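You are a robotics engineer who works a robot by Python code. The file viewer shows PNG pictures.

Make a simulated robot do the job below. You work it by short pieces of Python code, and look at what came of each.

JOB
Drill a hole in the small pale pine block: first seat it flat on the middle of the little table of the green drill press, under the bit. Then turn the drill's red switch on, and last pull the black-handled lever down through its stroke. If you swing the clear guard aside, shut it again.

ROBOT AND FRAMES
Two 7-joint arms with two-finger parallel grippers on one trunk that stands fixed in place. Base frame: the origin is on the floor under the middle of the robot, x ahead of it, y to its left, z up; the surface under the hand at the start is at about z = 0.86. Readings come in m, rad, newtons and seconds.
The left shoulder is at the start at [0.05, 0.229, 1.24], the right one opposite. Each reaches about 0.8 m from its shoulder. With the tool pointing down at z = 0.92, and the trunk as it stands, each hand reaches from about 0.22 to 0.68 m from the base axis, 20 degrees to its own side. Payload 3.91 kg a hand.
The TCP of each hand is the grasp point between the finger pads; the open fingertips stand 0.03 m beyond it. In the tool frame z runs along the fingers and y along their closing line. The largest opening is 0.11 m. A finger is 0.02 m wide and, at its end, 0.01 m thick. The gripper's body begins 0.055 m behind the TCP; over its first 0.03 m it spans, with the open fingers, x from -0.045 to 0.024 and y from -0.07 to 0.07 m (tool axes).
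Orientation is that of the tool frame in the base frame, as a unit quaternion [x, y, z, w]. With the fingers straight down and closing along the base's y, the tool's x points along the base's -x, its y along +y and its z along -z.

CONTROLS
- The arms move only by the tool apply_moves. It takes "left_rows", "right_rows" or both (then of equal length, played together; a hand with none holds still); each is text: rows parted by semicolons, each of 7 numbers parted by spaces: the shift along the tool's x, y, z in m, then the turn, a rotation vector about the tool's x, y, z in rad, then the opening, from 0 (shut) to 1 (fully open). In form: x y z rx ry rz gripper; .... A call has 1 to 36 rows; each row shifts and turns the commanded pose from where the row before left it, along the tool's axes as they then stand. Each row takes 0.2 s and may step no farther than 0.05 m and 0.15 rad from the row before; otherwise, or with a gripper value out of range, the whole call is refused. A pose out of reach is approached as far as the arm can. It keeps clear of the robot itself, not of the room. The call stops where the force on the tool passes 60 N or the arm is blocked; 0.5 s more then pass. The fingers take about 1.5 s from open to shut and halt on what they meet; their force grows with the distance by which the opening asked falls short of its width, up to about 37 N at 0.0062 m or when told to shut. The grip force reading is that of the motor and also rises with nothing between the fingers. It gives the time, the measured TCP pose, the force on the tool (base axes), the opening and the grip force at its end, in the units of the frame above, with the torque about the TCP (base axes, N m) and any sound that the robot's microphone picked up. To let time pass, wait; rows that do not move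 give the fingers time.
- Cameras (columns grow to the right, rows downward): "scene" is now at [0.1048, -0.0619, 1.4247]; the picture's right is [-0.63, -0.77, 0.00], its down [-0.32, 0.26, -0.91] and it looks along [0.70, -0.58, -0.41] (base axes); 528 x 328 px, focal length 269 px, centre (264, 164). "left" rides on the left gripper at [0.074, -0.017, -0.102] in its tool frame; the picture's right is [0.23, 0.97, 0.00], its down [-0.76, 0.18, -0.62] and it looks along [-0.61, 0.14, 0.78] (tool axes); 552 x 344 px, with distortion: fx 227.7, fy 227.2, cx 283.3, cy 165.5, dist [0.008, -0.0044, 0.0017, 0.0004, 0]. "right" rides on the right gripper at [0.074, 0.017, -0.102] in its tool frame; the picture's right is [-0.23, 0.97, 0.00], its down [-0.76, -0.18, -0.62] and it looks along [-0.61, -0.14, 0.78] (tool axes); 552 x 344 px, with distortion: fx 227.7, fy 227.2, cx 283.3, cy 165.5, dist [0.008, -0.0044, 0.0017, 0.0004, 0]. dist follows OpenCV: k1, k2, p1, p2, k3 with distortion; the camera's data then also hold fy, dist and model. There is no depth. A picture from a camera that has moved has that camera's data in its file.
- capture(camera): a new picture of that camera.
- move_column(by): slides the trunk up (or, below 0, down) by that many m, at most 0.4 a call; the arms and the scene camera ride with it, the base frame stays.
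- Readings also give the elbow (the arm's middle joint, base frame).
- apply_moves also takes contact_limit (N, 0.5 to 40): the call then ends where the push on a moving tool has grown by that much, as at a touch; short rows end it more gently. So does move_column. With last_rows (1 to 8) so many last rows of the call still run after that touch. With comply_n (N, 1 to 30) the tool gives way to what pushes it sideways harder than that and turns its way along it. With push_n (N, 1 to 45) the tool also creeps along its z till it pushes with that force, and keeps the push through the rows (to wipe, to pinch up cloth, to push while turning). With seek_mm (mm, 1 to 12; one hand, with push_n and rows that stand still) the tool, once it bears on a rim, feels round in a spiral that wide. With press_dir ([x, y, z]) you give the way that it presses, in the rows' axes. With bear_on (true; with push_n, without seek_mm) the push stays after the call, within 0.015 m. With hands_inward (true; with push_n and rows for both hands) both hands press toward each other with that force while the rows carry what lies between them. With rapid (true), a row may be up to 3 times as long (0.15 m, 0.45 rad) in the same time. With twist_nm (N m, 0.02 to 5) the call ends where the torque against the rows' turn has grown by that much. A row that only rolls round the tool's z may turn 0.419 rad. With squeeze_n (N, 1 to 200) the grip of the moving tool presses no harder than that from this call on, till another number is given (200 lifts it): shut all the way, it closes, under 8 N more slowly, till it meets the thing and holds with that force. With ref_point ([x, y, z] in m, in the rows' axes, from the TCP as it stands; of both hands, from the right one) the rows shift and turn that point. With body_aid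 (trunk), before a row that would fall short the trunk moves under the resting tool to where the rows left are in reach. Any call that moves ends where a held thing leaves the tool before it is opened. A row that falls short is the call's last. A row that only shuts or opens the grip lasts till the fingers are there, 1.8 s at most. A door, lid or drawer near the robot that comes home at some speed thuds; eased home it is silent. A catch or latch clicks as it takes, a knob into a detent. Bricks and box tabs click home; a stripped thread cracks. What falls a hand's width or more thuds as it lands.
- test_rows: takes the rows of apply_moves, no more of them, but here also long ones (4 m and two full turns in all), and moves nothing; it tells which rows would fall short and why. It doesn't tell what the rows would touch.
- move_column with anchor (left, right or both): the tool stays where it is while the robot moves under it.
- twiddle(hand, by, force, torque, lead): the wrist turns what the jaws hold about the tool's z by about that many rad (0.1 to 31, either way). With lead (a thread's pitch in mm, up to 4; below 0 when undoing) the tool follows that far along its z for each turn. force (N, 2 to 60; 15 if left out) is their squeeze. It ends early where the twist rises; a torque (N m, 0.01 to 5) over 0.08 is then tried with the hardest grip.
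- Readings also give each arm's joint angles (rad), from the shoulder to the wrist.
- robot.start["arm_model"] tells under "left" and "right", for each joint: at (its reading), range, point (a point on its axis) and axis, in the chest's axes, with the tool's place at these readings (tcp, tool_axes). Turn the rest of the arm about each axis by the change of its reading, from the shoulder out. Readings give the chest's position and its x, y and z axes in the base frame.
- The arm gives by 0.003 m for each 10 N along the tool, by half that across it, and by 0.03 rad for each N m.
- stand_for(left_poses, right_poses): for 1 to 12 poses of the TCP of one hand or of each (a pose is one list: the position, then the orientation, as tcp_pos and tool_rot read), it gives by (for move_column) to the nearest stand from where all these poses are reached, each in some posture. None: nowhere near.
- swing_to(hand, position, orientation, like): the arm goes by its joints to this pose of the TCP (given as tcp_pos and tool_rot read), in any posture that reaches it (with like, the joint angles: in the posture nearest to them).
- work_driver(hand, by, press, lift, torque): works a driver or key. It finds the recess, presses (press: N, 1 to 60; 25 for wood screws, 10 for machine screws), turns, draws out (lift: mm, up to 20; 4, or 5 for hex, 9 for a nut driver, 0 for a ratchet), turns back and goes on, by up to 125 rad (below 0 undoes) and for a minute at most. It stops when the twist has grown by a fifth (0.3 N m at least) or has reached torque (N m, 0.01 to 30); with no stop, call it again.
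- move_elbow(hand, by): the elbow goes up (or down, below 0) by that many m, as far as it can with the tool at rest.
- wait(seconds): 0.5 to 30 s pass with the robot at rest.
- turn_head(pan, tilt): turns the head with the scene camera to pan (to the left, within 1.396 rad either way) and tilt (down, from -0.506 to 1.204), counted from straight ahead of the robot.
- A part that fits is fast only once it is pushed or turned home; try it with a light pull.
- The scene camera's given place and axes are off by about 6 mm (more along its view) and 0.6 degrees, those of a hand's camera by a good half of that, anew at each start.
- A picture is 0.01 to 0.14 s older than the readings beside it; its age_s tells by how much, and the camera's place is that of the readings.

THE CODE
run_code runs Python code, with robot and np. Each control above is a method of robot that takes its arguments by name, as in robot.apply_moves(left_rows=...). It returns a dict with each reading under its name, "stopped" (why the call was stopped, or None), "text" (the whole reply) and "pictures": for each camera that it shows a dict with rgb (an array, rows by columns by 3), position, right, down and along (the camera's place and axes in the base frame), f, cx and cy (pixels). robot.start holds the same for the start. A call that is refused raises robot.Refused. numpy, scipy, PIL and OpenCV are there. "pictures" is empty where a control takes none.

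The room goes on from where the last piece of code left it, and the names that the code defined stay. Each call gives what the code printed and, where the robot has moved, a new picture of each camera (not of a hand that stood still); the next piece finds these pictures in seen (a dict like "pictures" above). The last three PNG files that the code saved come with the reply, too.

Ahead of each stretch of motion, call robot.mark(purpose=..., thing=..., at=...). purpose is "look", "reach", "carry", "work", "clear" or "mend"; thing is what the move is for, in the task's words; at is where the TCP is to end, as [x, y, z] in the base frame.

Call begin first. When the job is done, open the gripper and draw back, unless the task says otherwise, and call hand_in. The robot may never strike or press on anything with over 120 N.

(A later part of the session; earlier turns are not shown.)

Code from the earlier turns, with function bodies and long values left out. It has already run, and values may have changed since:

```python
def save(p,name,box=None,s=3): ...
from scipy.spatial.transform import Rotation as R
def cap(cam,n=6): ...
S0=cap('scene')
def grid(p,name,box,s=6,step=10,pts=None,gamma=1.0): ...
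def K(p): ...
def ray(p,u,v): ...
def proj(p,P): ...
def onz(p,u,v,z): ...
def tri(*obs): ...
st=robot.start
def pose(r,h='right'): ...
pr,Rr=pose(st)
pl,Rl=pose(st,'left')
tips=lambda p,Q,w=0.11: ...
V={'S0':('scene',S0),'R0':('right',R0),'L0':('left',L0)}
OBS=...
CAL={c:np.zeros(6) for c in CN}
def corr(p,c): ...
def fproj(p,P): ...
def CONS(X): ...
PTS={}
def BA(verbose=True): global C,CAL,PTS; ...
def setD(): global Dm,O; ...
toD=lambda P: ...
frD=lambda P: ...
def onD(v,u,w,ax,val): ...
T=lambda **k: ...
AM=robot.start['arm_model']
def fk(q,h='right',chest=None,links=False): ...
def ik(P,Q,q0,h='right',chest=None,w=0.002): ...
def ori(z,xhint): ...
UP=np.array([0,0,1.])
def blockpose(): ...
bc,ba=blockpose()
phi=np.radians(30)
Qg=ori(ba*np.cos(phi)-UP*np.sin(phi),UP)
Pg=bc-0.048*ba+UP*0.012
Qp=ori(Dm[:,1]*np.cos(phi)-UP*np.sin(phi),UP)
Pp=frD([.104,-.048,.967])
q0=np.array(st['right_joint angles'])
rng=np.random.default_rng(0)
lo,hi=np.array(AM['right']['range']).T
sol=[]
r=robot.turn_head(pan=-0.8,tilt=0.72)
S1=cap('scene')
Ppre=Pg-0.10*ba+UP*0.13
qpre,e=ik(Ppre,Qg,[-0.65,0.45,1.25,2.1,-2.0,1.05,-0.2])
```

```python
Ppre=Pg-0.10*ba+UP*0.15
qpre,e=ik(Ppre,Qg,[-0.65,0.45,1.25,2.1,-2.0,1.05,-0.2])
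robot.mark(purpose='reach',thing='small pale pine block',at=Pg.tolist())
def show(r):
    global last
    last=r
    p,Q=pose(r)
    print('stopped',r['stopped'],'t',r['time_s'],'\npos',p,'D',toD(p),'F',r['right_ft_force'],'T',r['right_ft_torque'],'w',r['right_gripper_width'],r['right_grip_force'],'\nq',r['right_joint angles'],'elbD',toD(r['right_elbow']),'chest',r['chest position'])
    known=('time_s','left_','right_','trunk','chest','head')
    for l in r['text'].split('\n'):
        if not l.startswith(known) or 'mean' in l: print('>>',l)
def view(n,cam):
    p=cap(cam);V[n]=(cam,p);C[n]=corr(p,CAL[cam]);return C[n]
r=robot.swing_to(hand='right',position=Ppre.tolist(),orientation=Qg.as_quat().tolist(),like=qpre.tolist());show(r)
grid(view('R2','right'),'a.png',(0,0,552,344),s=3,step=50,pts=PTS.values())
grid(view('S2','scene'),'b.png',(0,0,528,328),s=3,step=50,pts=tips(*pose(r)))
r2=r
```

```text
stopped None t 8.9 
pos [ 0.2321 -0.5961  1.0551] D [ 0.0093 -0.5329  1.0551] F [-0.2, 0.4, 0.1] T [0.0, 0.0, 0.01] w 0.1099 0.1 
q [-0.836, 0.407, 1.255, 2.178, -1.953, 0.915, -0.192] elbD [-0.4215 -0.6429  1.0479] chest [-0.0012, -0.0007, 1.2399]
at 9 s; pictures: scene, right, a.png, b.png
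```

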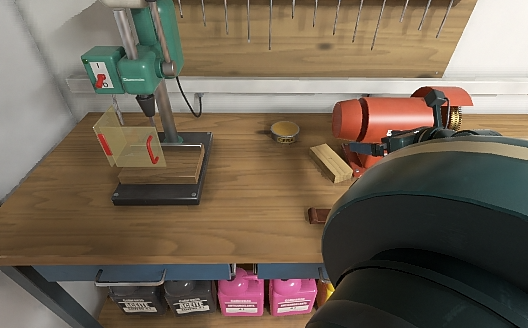

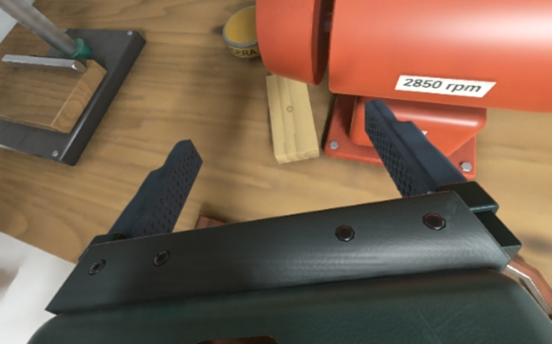

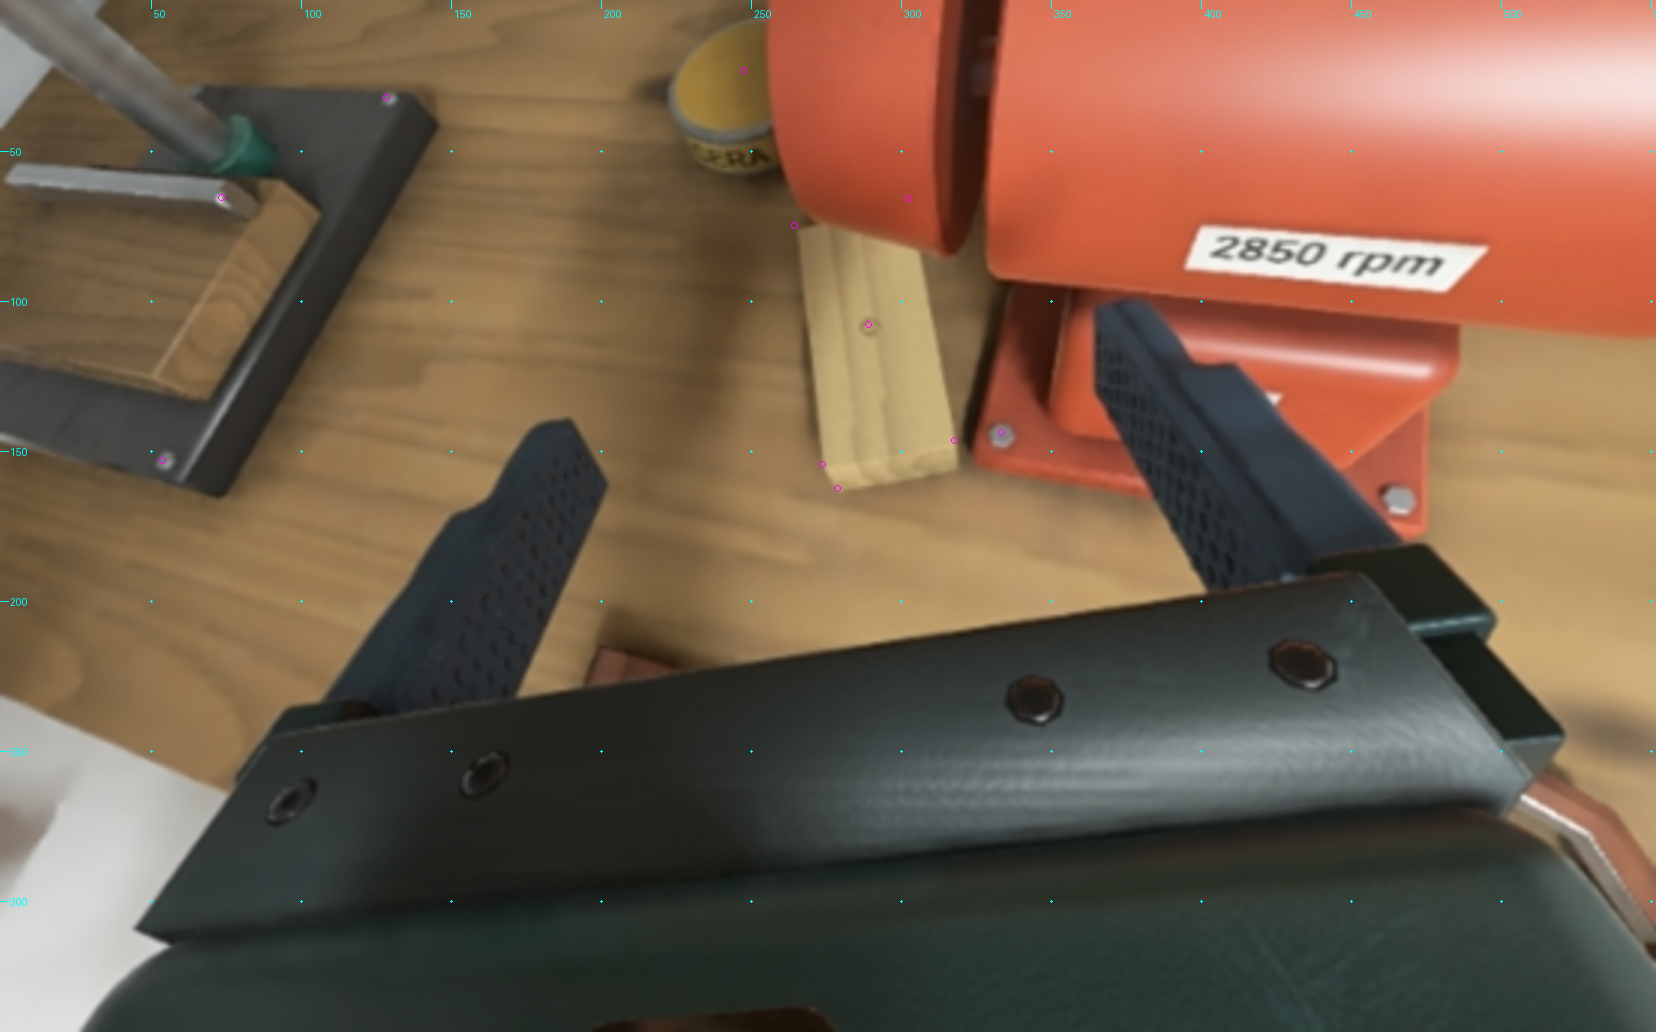

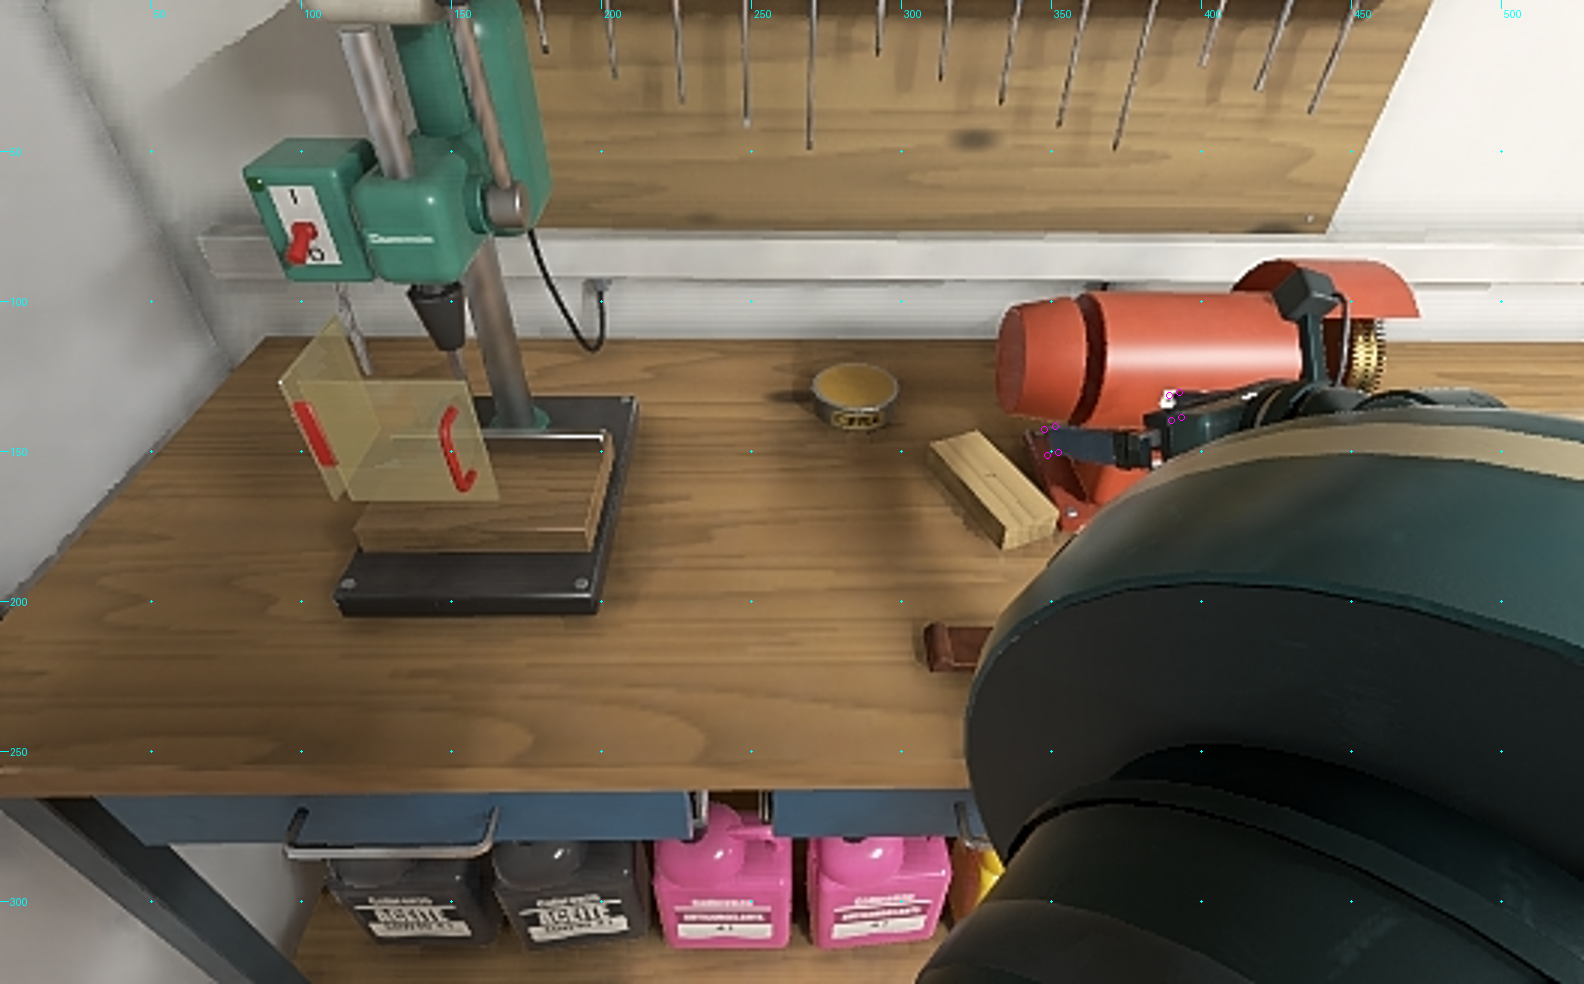

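```python
grid(C['S1'],'a.png',(295,175,405,240),s=13,gamma=0.7)
grid(C['R2'],'b.png',(0,15,155,175),s=8)
grid(C['R2'],'c.png',(250,60,360,175),s=10)
print([onD('R2',*uv,2,.88) for uv in [(200,216),(510,258),(535,268),(552,295),(507,267),(529,280),(552,315)]])
```

```text
[array([-0.0327, -0.3945,  0.88  ]), array([ 0.0122, -0.7449,  0.88  ]), array([ 0.0086, -0.7653,  0.88  ]), array([-0.0122, -0.7775,  0.88  ]), array([ 0.0028, -0.7422,  0.88  ]), array([-0.0041, -0.7599,  0.88  ]), array([-0.0296, -0.7765,  0.88  ])]
at 9 s; pictures: a.png, b.png, c.png
```

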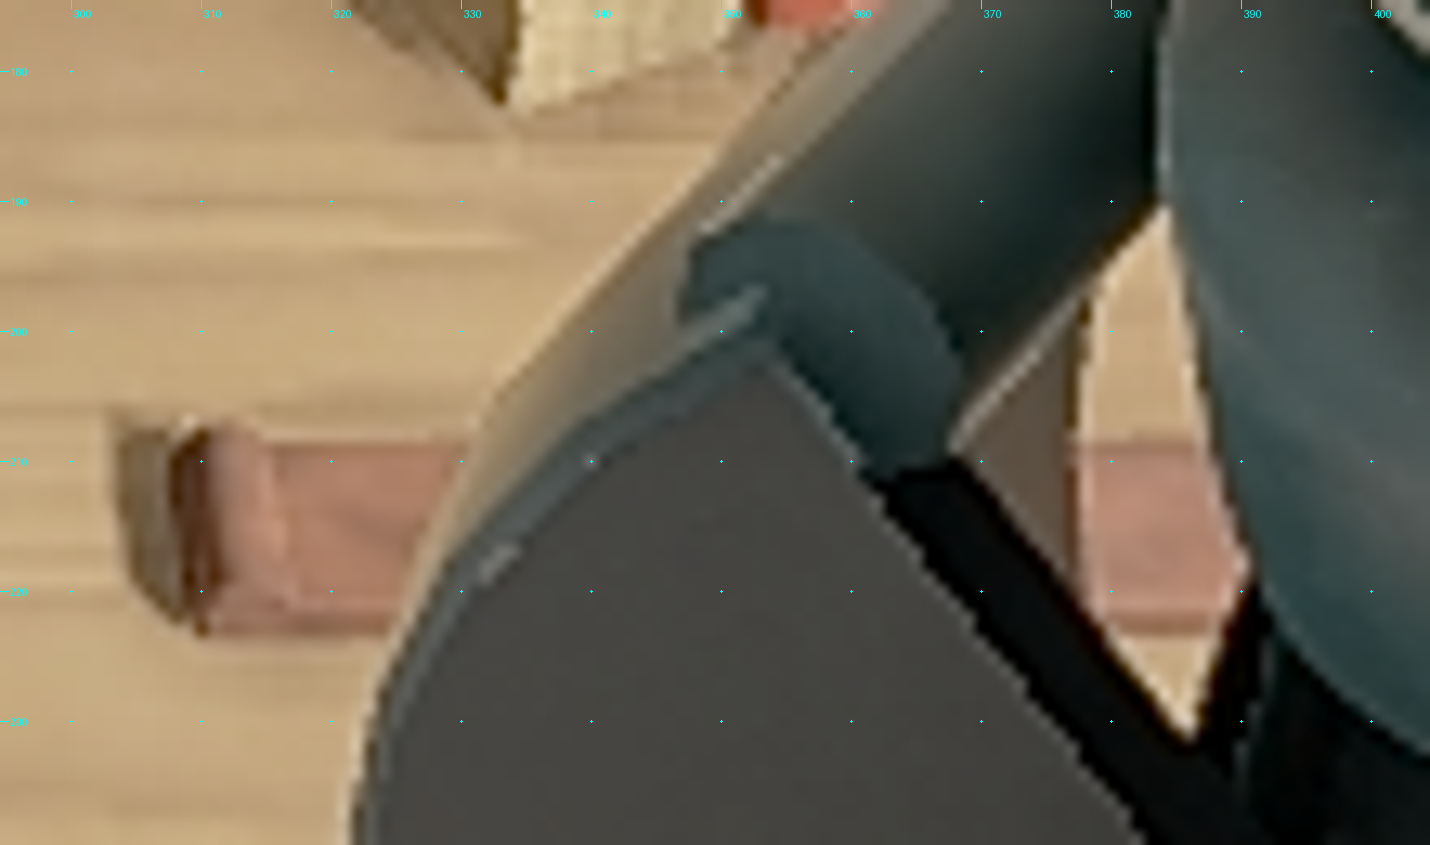

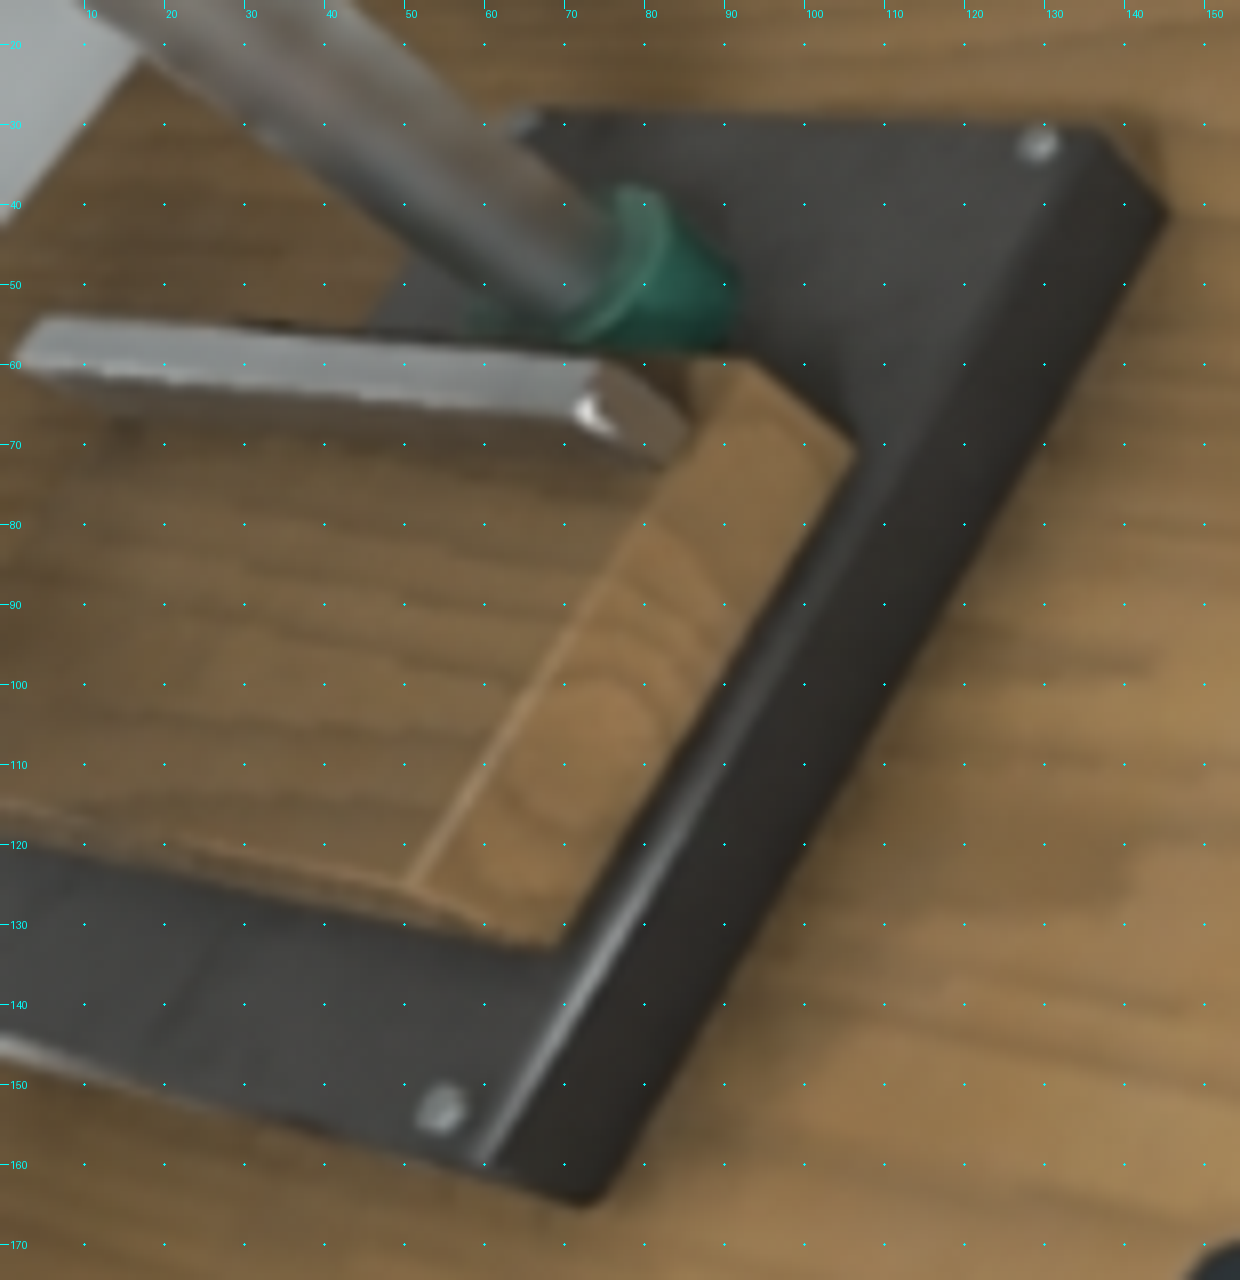

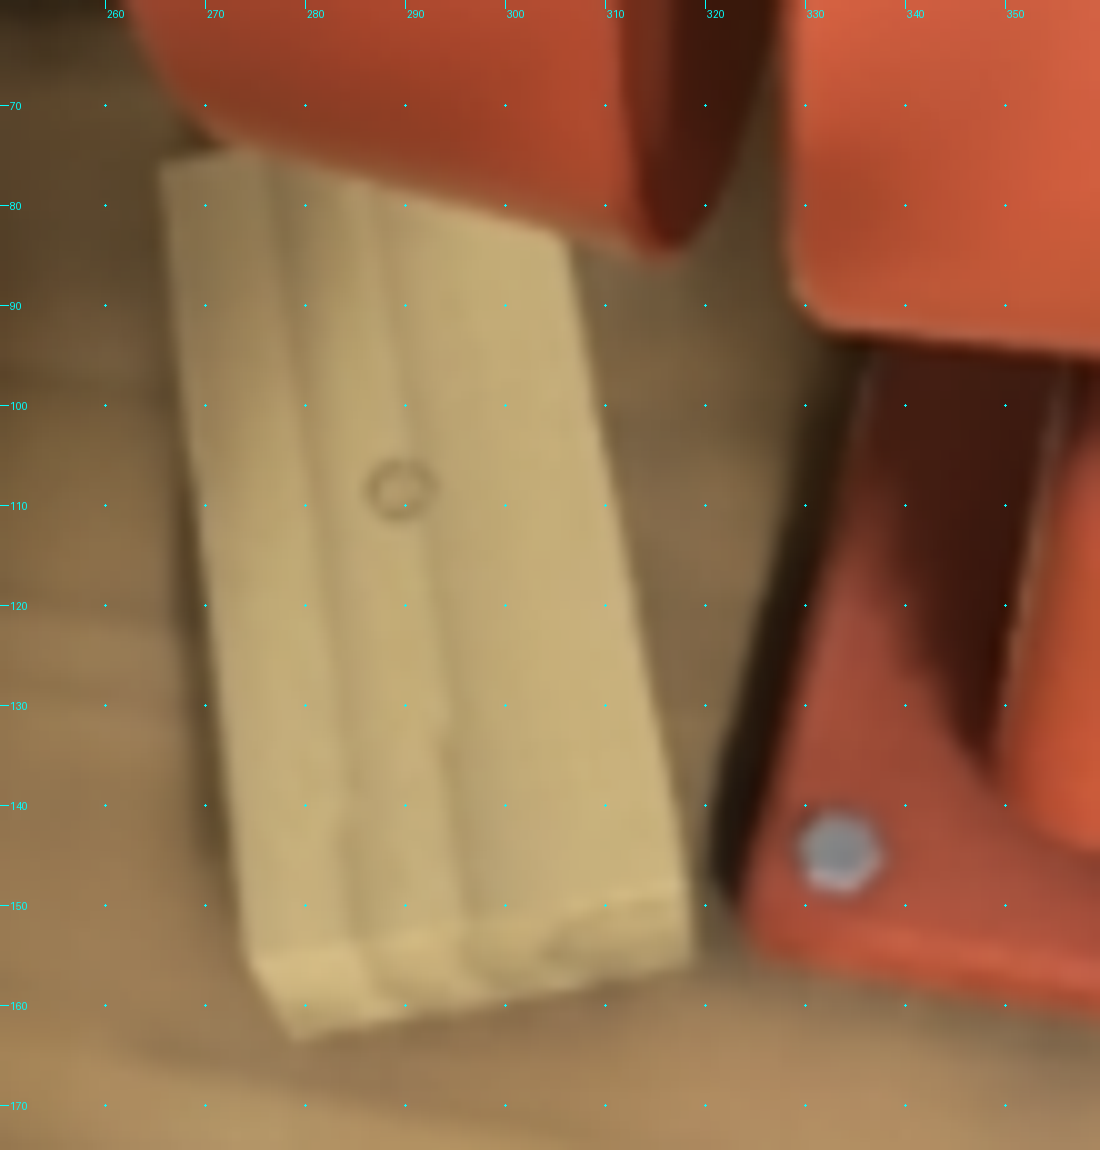

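```python
def add(v,**k):
    for n,uv in k.items(): OBS.setdefault(n,{})[v]=uv
add('R2',sFR=(54.5,153.2),sBR=(129,32.5),fenceR=(72.7,66),bFarL=(265.3,75.8),bNearL=(274,155.5),bNearR=(318.3,147.5),bNearLb=(278.7,163.5),mark=(289.5,108.5),gs=(333.5,144.3),
 tFR=(50.7,125.5),tFRb=(69,133))
add('S0',tFR=(218.7,266.3),tFRb=(219.5,274.6));add('R0',tFRb=(334.7,97))
BA();setD()
for n in PTS: print(n,toD(PTS[n]))
zt=toD(PTS['tFR'])[2];yt=toD(PTS['tFR'])[1]
for n,uv in dict(tBR=(93,59.3),tBRb=(106.5,71),fFb=(82.5,73.5),fBb=(86,67.5),fBt=(75.5,59.3),fFt=(71.5,66.3)).items(): print(n,onD('R2',*uv,1,yt))
print('fence left',onD('R2',1,60,2,toD(PTS['fenceR'])[2]))
bc,ba=blockpose();print(bc,ba,np.linalg.norm(PTS['bFarL']-PTS['bNearL']),np.linalg.norm(PTS['bNearR']-PTS['bNearL']))
```

```text
cost 11.59183909729544 tip 0.030034751853063642 0.0016606773363376758 {'scene': array([ 0.0019, -0.004 , -0.0047,  0.0046,  0.0166, -0.0095]), 'right': array([ 0.0042, -0.0026,  0.0006, -0.006 ,  0.005 ,  0.003 ]), 'left': array([ 0.0015, -0.0021,  0.0035,  0.003 , -0.0002,  0.0014])}
sFR [ 0.5345 -0.2819  0.8943] {'S0': [0.1, 0.1], 'R0': [-0.1, 0.1], 'L0': [-0.1, 0.2], 'R2': [-0.1, 0.1]}
sFL [ 0.6727 -0.1444  0.8944] {'S0': [0.2, 0.1], 'L0': [0.2, 0.1]}
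sBR [ 0.7283 -0.4764  0.8944] {'S0': [-0.1, -0.1], 'R0': [-0.1, -0.1], 'R2': [0.0, 0.1]}
fenceR [ 0.6364 -0.3855  0.9398] {'S0': [0.2, 0.0], 'R0': [0.3, 0.1], 'R2': [0.0, -0.0]}
gBR [ 0.5946 -0.2582  0.9649] {'S0': [0.2, -0.0], 'R0': [0.2, 0.1]}
swtip [ 0.6986 -0.2096  1.1543] {'S0': [0.2, -0.1], 'L0': [0.2, 0.0]}
bFarL [ 0.445  -0.6527  0.8916] {'S0': [-0.3, 0.3], 'R0': [-0.2, -0.0], 'L0': [-0.1, -0.3], 'R2': [-0.2, -0.2]}
bFarR [ 0.4213 -0.7086  0.8916] {'S0': [0.0, -0.2], 'R0': [0.0, -0.1], 'L0': [0.0, -0.0]}
bNearL [ 0.3155 -0.5986  0.8917] {'S0': [0.3, 0.4], 'R0': [-0.1, -0.1], 'R2': [0.1, -0.1]}
bNearR [ 0.2919 -0.654   0.8916] {'S0': [0.2, -0.1], 'R0': [0.2, -0.2], 'R2': [-0.0, -0.1]}
bNearLb [ 0.3153 -0.5986  0.8618] {'S0': [-0.4, 0.0], 'R0': [0.3, -0.1], 'R2': [0.1, -0.2]}
mark [ 0.3678 -0.6534  0.8917] {'S0': [-0.2, 0.2], 'R0': [-0.1, 0.0], 'R2': [0.0, -0.0]}
tin [ 0.5694 -0.682   0.8922] {'S0': [-0.1, 0.0], 'R0': [-0.0, -0.0], 'L0': [-0.0, -0.0]}
gs [ 0.2884 -0.6755  0.8808] {'S0': [-0.1, -0.2], 'R0': [0.0, 0.1], 'R2': [0.1, 0.1]}
gSideTopB [ 0.7641 -0.236   1.0749] {'S0': [0.1, -0.4], 'L0': [0.3, -0.2]}
gSideTopF [ 0.6908 -0.1649  1.0749] {'S0': [-0.3, 0.1], 'L0': [-0.4, -0.2]}
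gSideBotF [ 0.6907 -0.1649  0.9624] {'S0': [0.2, 0.2], 'L0': [0.1, 0.5]}
gFrontBL [ 0.6801 -0.1742  0.9649] {'S0': [0.1, 0.3], 'L0': [-0.0, 0.3]}
benchFL [0.7801 0.1719 0.8617] {'R0': [0.1, 0.2], 'L0': [0.0, -0.3]}
tFR [ 0.5621 -0.3103  0.9201] {'R2': [0.0, 0.1], 'S0': [-0.0, -0.1]}
tFRb [ 0.5624 -0.3107  0.8918] {'R2': [-0.1, 0.4], 'S0': [-0.2, -0.1], 'R0': [-0.5, 0.3]}
{'R00': [0.0, -0.4], 'R01': [0.2, 0.4], 'R02': [-0.1, -0.2], 'R03': [-0.2, 0.2], 'L04': [0.2, 0.0], 'L05': [0.0, -0.6], 'L06': [-0.3, 0.4], 'S07': [-0.1, -0.3], 'S08': [0.4, -0.2], 'S09': [-0.5, -0.2]}
yaw -45.12297288357452 [ 0.6036 -0.2132  0.    ]
sFR [-0.     -0.0975  0.8943]
sFL [0.     0.0975 0.8944]
sBR [ 0.2745 -0.0974  0.8944]
fenceR [ 0.1453 -0.0984  0.9398]
gBR [ 0.0256 -0.0382  0.9649]
swtip [0.0645 0.0698 1.1543]
bFarL [ 0.1996 -0.4225  0.8916]
bFarR [ 0.2224 -0.4788  0.8916]
bNearL [ 0.0698 -0.4761  0.8917]
bNearR [ 0.0925 -0.532   0.8916]
bNearLb [ 0.0697 -0.4763  0.8618]
mark [ 0.1456 -0.4778  0.8917]
tin [ 0.3081 -0.355   0.8922]
gs [ 0.1052 -0.5496  0.8808]
gSideTopB [0.1294 0.0976 1.0749]
gSideTopF [0.0273 0.0959 1.0749]
gSideBotF [0.0272 0.0958 0.9624]
gFrontBL [0.0263 0.0817 0.9649]
benchFL [-0.1483  0.3967  0.8617]
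tFR [ 0.0396 -0.098   0.9201]
tFRb [ 0.0401 -0.098   0.8918]
tBR [ 0.1783 -0.098   0.9209]
tBRb [ 0.1769 -0.098   0.8929]
fFb [ 0.1446 -0.098   0.9224]
fBb [ 0.1575 -0.098   0.9229]
fBt [ 0.158  -0.098   0.9415]
fFt [ 0.1436 -0.098   0.9407]
fence left [0.1437 0.1027 0.9398]
[ 0.3684 -0.6535  0.8916] [ 0.9221 -0.3871  0.    ] 0.14040808312085504 0.06026492391648514
at 9 s; pictures: none, as the robot has not moved
```

```python
from scipy.interpolate import PchipInterpolator
from scipy.spatial.transform import Slerp
def rows_from(poses,p,Q):
    out=[]
    for P,Qn,g in poses:
        d=Q.inv().apply(P-p);w=(Q.inv()*Qn).as_rotvec()
        out.append(' '.join('%.5f'%v for v in [*d,*w,min(1,max(0,g))]));p,Q=P,Qn
    return '; '.join(out)
def plan(wps,g0,v=0.03,w=0.12,start=None,ease=True):
    p,Q=start or pose(last)
    Ps=np.array([p]+[x[0] for x in wps]);Qs=R.concatenate([Q]+[x[1] for x in wps]);gs=[g0]+[x[2] for x in wps]
    dt=[max(np.linalg.norm(Ps[i+1]-Ps[i])/v,(Qs[i].inv()*Qs[i+1]).magnitude()/w,1e-3) for i in range(len(wps))]
    t=np.r_[0,np.cumsum(dt)];f=PchipInterpolator(t,Ps);sl=Slerp(t,Qs)
    n=int(np.ceil(t[-1]+(2 if ease else 0)))
    sp=np.array([min(1,(i+1)/3,(n-i)/3) if ease else 1 for i in range(n)],float)
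    ts=np.minimum(np.cumsum(sp)/sp.sum()*t[-1],t[-1])
    return [(f(a),sl(a),float(np.interp(a,t,gs))) for a in ts]
def go(poses,**k):
    r=robot.apply_moves(right_rows=rows_from(poses,*pose(last)),**k);show(r)
    p,Q=pose(r);print('err',p-poses[-1][0],(Q*poses[-1][1].inv()).as_rotvec());return r
def test(poses): print(robot.test_rows(right_rows=rows_from(poses,*pose(last)))['text'])
Qg=ori(ba*np.cos(phi)-UP*np.sin(phi),UP)
B=lambda s,z:np.r_[(bc+s*ba)[:2],z]
Pg=B(-.045,.9057)
pl_=plan([(B(-.128,.968),Qg,.78),(B(-.088,.930),Qg,.73),(Pg,Qg,.73)],1.0,v=0.022)
test(pl_)
robot.mark(purpose='reach',thing='small pale pine block',at=Pg.tolist())
r=go(pl_)
grid(view('R3','right'),'a.png',(0,0,552,344),s=3,step=50,pts=[PTS[n] for n in('bFarL','bFarR','bNearL','bNearR','bNearLb','mark','gs')])
```

```text
every row is in reach
stopped None t 11.5 
pos [ 0.3277 -0.6353  0.9078] D [ 0.1045 -0.4934  0.9078] F [0.9, 0.0, 0.8] T [-0.01, 0.01, 0.0] w 0.079 0.0 
q [-0.475, 0.489, 0.812, 1.682, -2.136, 0.644, -0.396] elbD [-0.344  -0.5941  0.9979] chest [-0.0012, -0.0007, 1.2399]
>> right joints allow a turn about the tool's z of: [4.538, -3.84]
err [0.0008 0.0008 0.0021] [-0.0019  0.008   0.0048]
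at 12 s; pictures: scene, right, a.png
```

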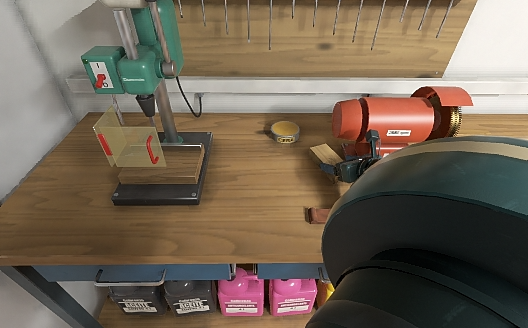

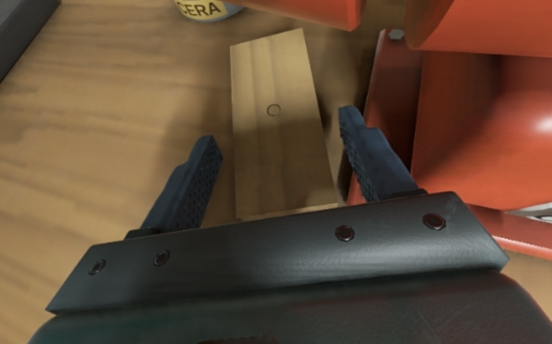

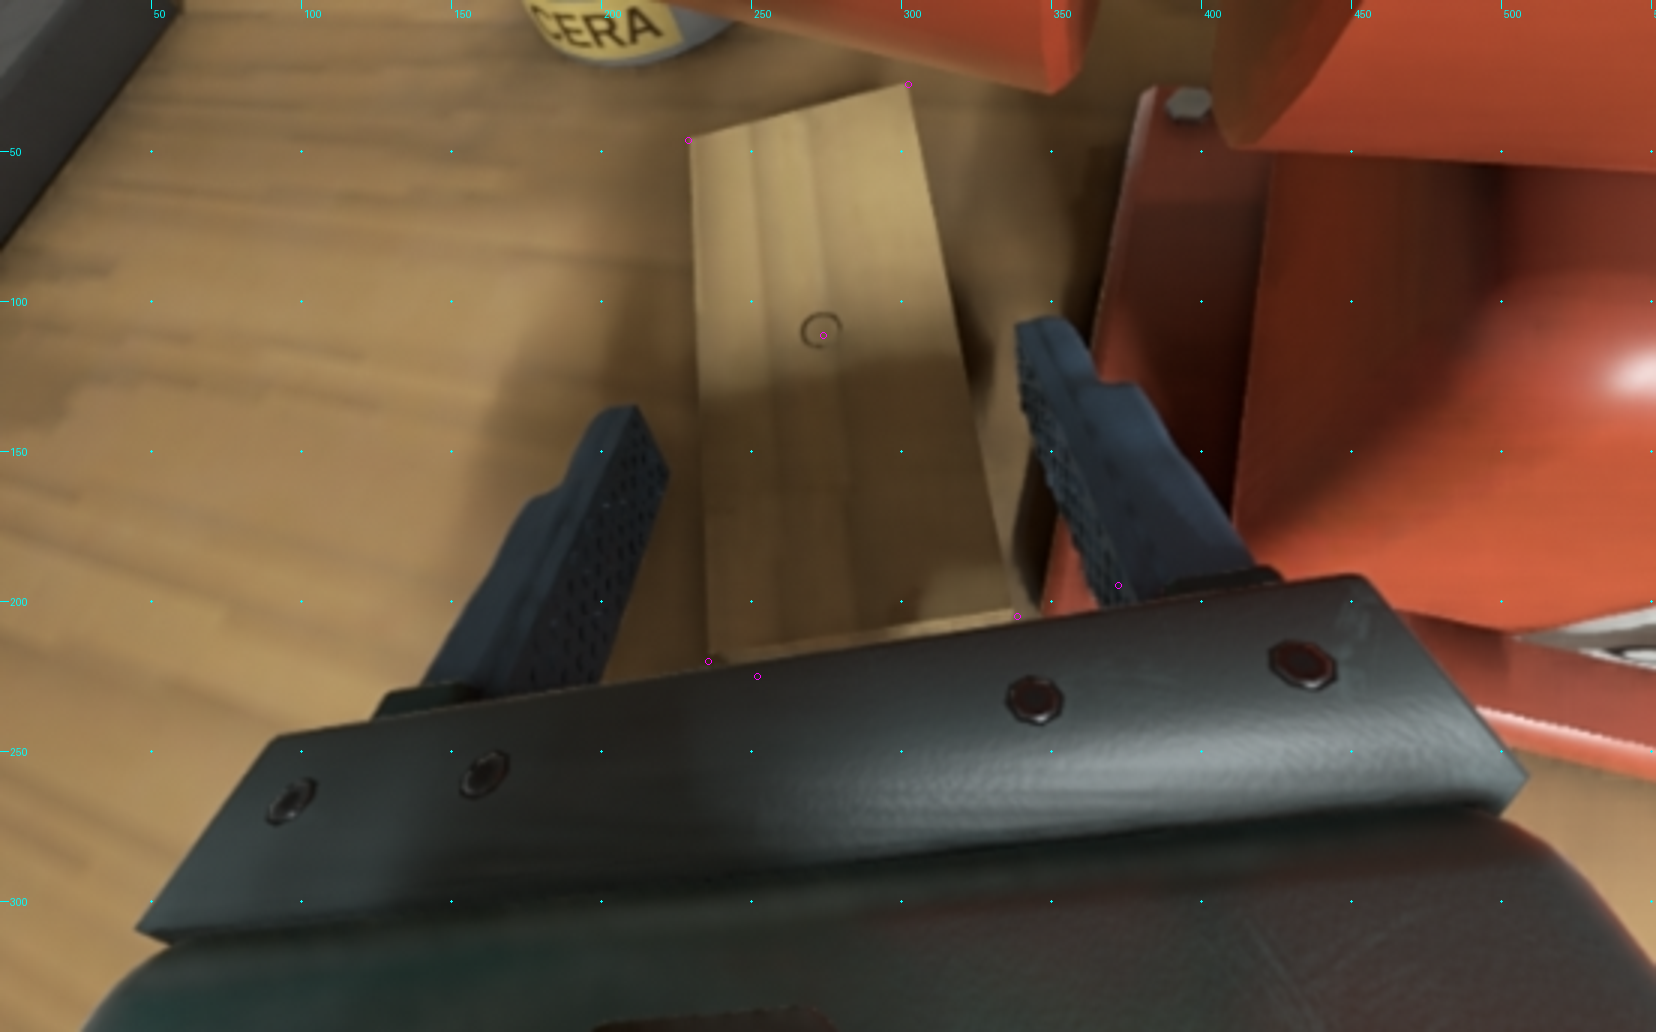

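```python
add('R3',bFarL=(229.3,45.7),bFarR=(302.3,27),mark=(273.3,109.7),bNearL=(235.7,219.5,1.5),bNearR=(337,202.3,1.0))
BA();setD()
bc,ba=blockpose();print(bc,ba,np.linalg.norm(PTS['bFarL']-PTS['bNearL']),np.linalg.norm(PTS['bNearR']-PTS['bNearL']),np.linalg.norm(PTS['bFarR']-PTS['bFarL']))
p,Q=pose(last);print([p+Q.apply([-.01,s*.03,.03]) for s in(-1,1)],Q.inv().apply(bc-p),Q.inv().apply(ba))
print(robot.capture(camera='right')['text'])
```

```text
cost 14.146734883258375 tip 0.0289240178647422 0.0017284539650807707 {'scene': array([ 0.0019, -0.0049, -0.0056,  0.004 ,  0.0166, -0.01  ]), 'right': array([ 0.0043, -0.0016, -0.0004, -0.0046,  0.0052,  0.0027]), 'left': array([ 0.0014, -0.0012,  0.0025,  0.0041,  0.0005,  0.0014])}
sFR [ 0.5339 -0.2816  0.895 ] {'S0': [0.1, 0.1], 'R0': [-0.1, 0.1], 'L0': [-0.1, 0.1], 'R2': [-0.1, 0.0]}
sFL [ 0.672  -0.1439  0.895 ] {'S0': [0.2, 0.1], 'L0': [0.2, 0.1]}
sBR [ 0.7279 -0.4761  0.895 ] {'S0': [-0.1, -0.2], 'R0': [-0.0, -0.0], 'R2': [0.1, 0.1]}
fenceR [ 0.6358 -0.3851  0.9404] {'S0': [0.2, 0.0], 'R0': [0.3, 0.0], 'R2': [0.1, -0.0]}
gBR [ 0.5941 -0.2578  0.9656] {'S0': [0.2, -0.0], 'R0': [0.2, 0.1]}
swtip [ 0.6982 -0.2092  1.155 ] {'S0': [0.2, -0.1], 'L0': [0.3, 0.1]}
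bFarL [ 0.4446 -0.6528  0.8922] {'S0': [-0.3, 0.2], 'R0': [-0.2, 0.0], 'L0': [-0.2, -0.3], 'R2': [-0.1, -0.4], 'R3': [-0.1, 0.1]}
bFarR [ 0.4209 -0.7085  0.8922] {'S0': [0.0, -0.2], 'R0': [0.1, 0.0], 'L0': [0.0, -0.0], 'R3': [0.0, 0.0]}
bNearL [ 0.3147 -0.5984  0.8923] {'S0': [0.3, 0.5], 'R0': [-0.1, -0.2], 'R2': [0.0, -0.1], 'R3': [0.1, -0.2]}
bNearR [ 0.292  -0.6539  0.8921] {'S0': [-0.1, -0.2], 'R0': [0.4, 0.1], 'R2': [-0.4, -0.7], 'R3': [0.7, 0.8]}
bNearLb [ 0.3146 -0.5984  0.8624] {'S0': [-0.3, 0.1], 'R0': [0.4, -0.1], 'R2': [0.0, -0.3]}
mark [ 0.3678 -0.6533  0.8923] {'S0': [-0.3, 0.1], 'R0': [0.0, 0.2], 'R2': [-0.2, -0.4], 'R3': [0.2, 0.3]}
tin [ 0.5691 -0.6818  0.8927] {'S0': [-0.1, 0.0], 'R0': [-0.0, -0.0], 'L0': [-0.0, -0.0]}
gs [ 0.2877 -0.6755  0.8814] {'S0': [-0.0, -0.1], 'R0': [0.1, 0.0], 'R2': [0.0, 0.0]}
gSideTopB [ 0.7635 -0.2356  1.0756] {'S0': [0.1, -0.4], 'L0': [0.3, -0.2]}
gSideTopF [ 0.6903 -0.1644  1.0756] {'S0': [-0.2, 0.1], 'L0': [-0.4, -0.2]}
gSideBotF [ 0.6902 -0.1644  0.963 ] {'S0': [0.2, 0.2], 'L0': [0.1, 0.5]}
gFrontBL [ 0.6795 -0.1737  0.9656] {'S0': [0.2, 0.2], 'L0': [0.0, 0.3]}
benchFL [0.779  0.1723 0.8626] {'R0': [0.1, 0.2], 'L0': [0.0, -0.3]}
tFR [ 0.5615 -0.3099  0.9206] {'R2': [0.0, 0.0], 'S0': [-0.0, -0.0]}
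tFRb [ 0.5618 -0.3103  0.8923] {'R2': [-0.1, 0.3], 'S0': [-0.2, -0.1], 'R0': [-0.5, 0.3]}
{'R00': [-0.1, -0.6], 'R01': [0.1, 0.3], 'R02': [-0.3, -0.3], 'R03': [-0.3, 0.0], 'L04': [0.2, 0.0], 'L05': [0.0, -0.5], 'L06': [-0.3, 0.4], 'S07': [-0.0, -0.4], 'S08': [0.4, -0.3], 'S09': [-0.5, -0.2]}
yaw -45.08694386316282 [ 0.603  -0.2128  0.    ]
[ 0.3681 -0.6534  0.8922] [ 0.9215 -0.3883  0.    ] 0.14082158685351692 0.05999588151659437 0.06056880441279116
[array([ 0.3584, -0.6157,  0.8839]), array([ 0.3354, -0.6711,  0.8841])] [0.0089 0.0012 0.046 ] [0.5057 0.0062 0.8627]
taken
at 12 s; pictures: none, as the robot has not moved
```

```python
p,Q=pose(last)
P=p+Q.apply([0,.001,0])-UP*.002
r=go([(P,Q,.66),(P,Q,0.0)])
grid(view('R4','right'),'a.png',(150,0,420,260),s=4,step=20,pts=[PTS[n] for n in('bFarL','bFarR','bNearL','bNearR','mark')])
```

```text
stopped None t 12.7 
pos [ 0.3261 -0.6374  0.9044] D [ 0.1053 -0.4959  0.9044] F [0.0, -0.1, -0.4] T [0.01, 0.01, 0.02] w 0.059 37.4 
q [-0.476, 0.487, 0.812, 1.674, -2.122, 0.635, -0.405] elbD [-0.3436 -0.5937  0.9979] chest [-0.0012, -0.0007, 1.2399]
>> right joints allow a turn about the tool's z of: [4.538, -3.84]
err [-0.0012 -0.0012 -0.0014] [ 0.0058 -0.0039 -0.0033]
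at 13 s; pictures: scene, right, a.png
```

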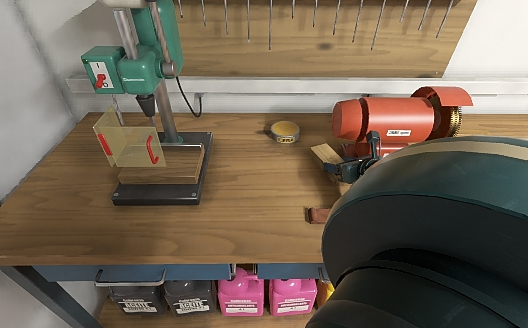

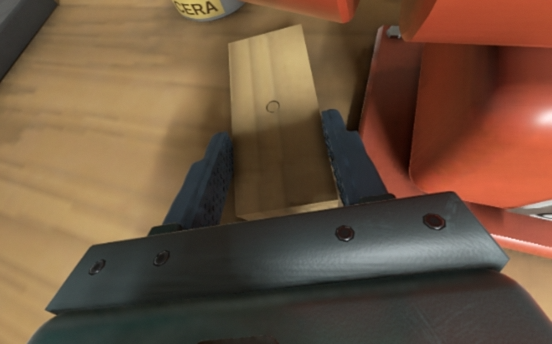

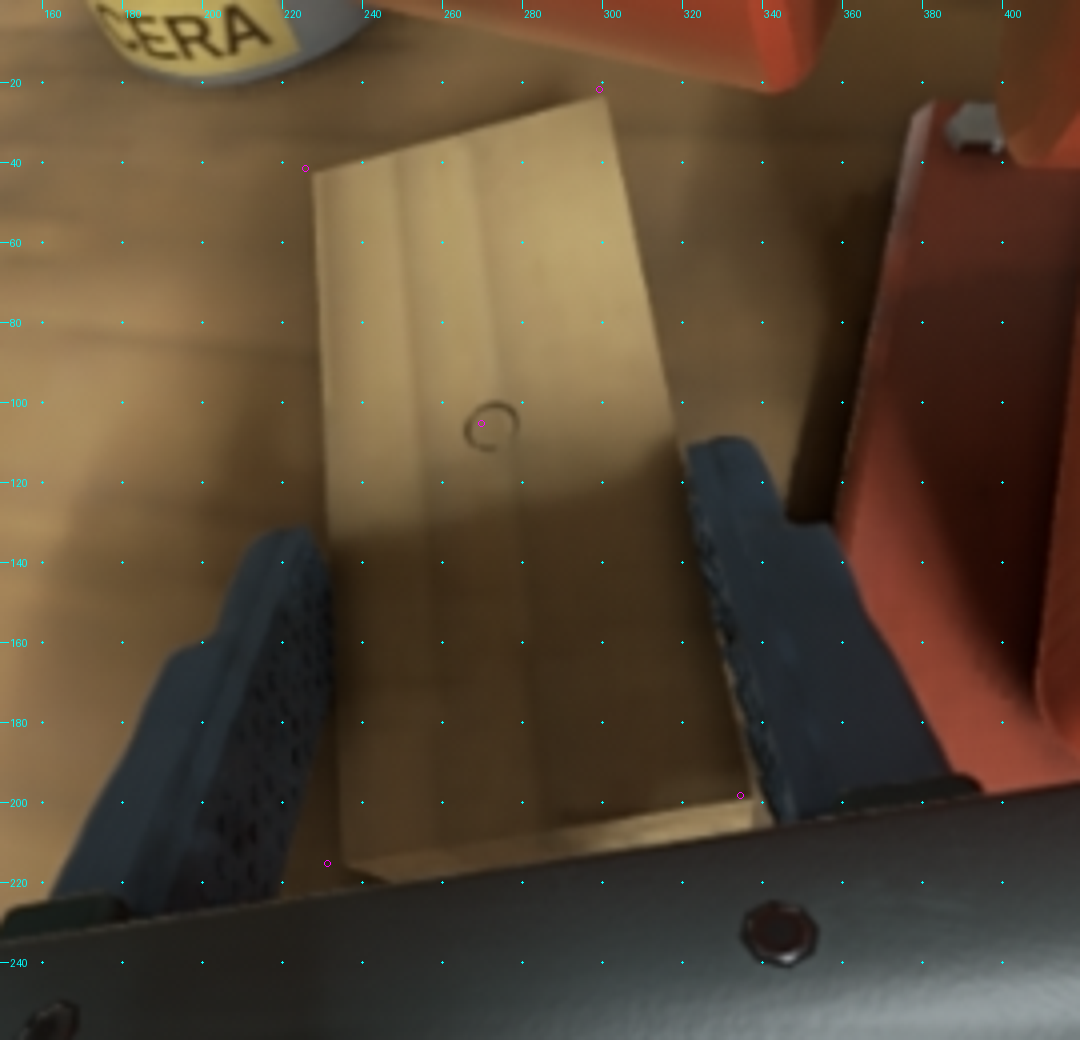

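```python
rg=last;pg,Qgm=pose(rg)
zb=bc[2]
cs=[onz(C['R4'],*uv,zb) for uv in [(227.5,42.5),(300.5,23.3),(235.5,217),(337.5,199.3)]];mk=onz(C['R4'],272.3,105.8,zb)
bT=Qgm.inv().apply(mk-pg);aW=cs[0]+cs[1]-cs[2]-cs[3];aW/=np.linalg.norm(aW);print(bT,np.mean(cs,0)-mk,aW)
bit=[frD([.106,0,z]) for z in(.96,.98,1.0,1.02)]
grid(C['R0'],'a.png',(325,120,375,170),s=16,step=5,pts=bit,gamma=.7)
grid(C['L0'],'b.png',(150,140,200,190),s=16,step=5,pts=bit,gamma=.7)
grid(C['S1'],'c.png',(130,100,185,165),s=14,step=5,pts=bit,gamma=1)
```

```text
[0.0116 0.0002 0.0441] [-0.0002  0.0002  0.    ] [ 0.924  -0.3825  0.    ]
at 13 s; pictures: a.png, b.png, c.png
```

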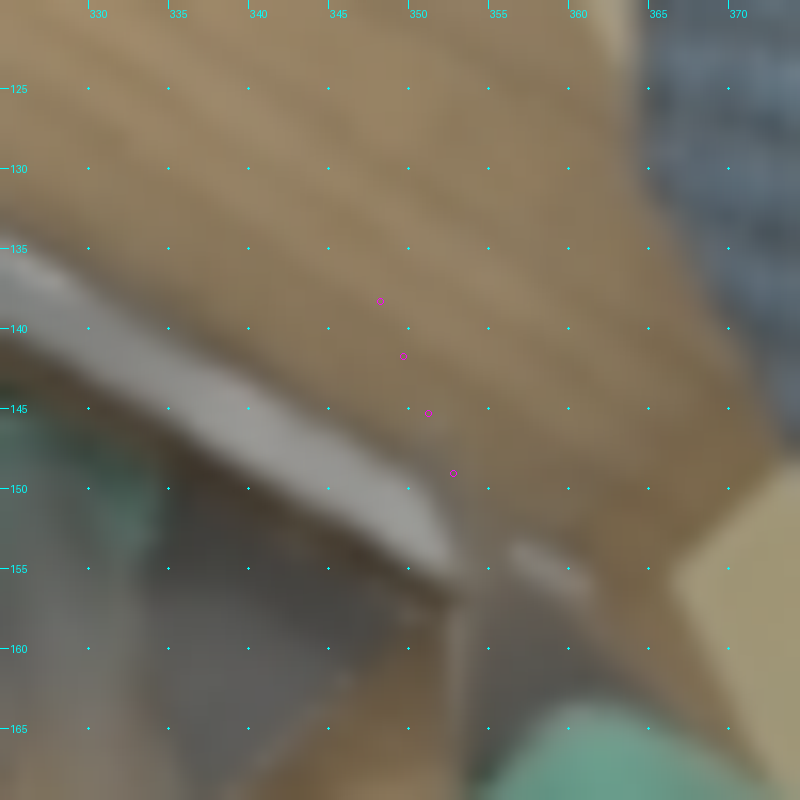

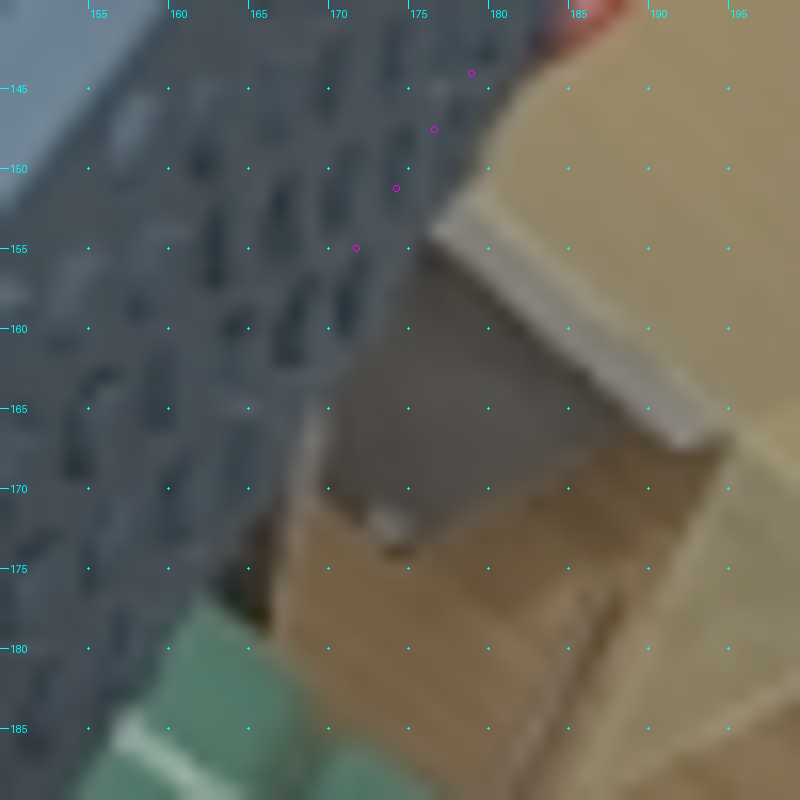

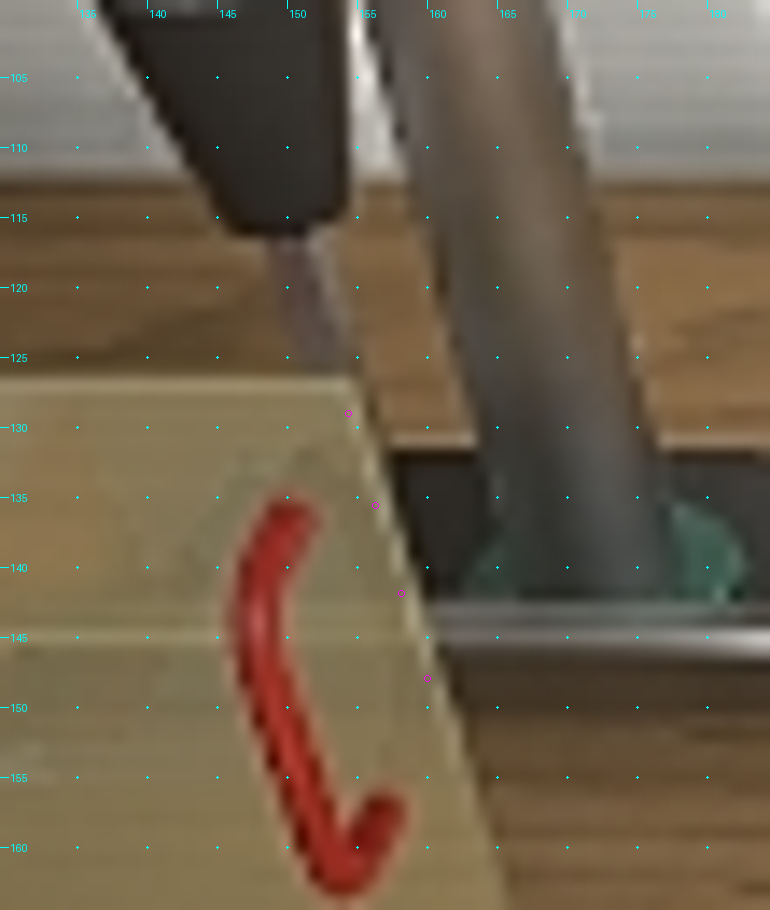

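```python
CMD=pose(last)
def go(poses,resync=False,**k):
    global CMD
    r=robot.apply_moves(right_rows=rows_from(poses,*CMD),**k);show(r)
    p,Q=pose(r);print('err',p-poses[-1][0],(Q*poses[-1][1].inv()).as_rotvec())
    CMD=(p,Q) if (r['stopped'] or resync) else poses[-1][:2]
    return r
def test(poses): print(robot.test_rows(right_rows=rows_from(poses,*CMD))['text'])
aD=Dm.T@aW;yaw0=np.arctan2(aD[1],aD[0]);print(np.degrees(yaw0),toD(mk))
def BP(x,y,z,yaw,g=0.):
    Q=R.from_euler('z',np.radians(yaw)-yaw0)*Qgm
    return frD([x,y,z])-Q.apply(bT),Q,g
m=toD(mk)
pl_=plan([BP(m[0]-.003,m[1]+.004,.910,23),BP(.125,-.43,.922,28),BP(.108,-.36,.95,42),BP(.098,-.26,.976,65)],0.,v=.022,w=.09,start=CMD)
test(pl_)
robot.mark(purpose='carry',thing='small pale pine block',at=BP(.108,0,.9515,90)[0].tolist())
r=go(pl_)
p,Q=pose(r)
held=lambda p,Q:[p+Q.apply(Qgm.inv().apply(c-pg)) for c in cs+[mk]]
grid(view('R5','right'),'a.png',(0,0,552,344),s=3,step=50,pts=held(p,Q)+[PTS[n] for n in('sFR','sBR','fenceR','tFR','gBR')]+bit)
```

```text
22.6012708687889 [ 0.1459 -0.4793  0.8922]
every row is in reach
stopped None t 15.6 
pos [ 0.4463 -0.4806  0.9886] D [ 0.0791 -0.3001  0.9886] F [0.5, -0.5, -1.8] T [-0.04, 0.06, -0.01] w 0.059 36.7 
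q [-0.295, 0.801, 0.518, 1.756, -1.663, 0.913, -0.716] elbD [-0.2453 -0.5956  1.0349] chest [-0.0009, -0.0008, 1.2399]
>> right joints allow a turn about the tool's z of: [4.538, -2.269]
err [-0.0003 -0.0002  0.0004] [-0.0012  0.0006  0.0016]
at 16 s; pictures: scene, right, a.png
```

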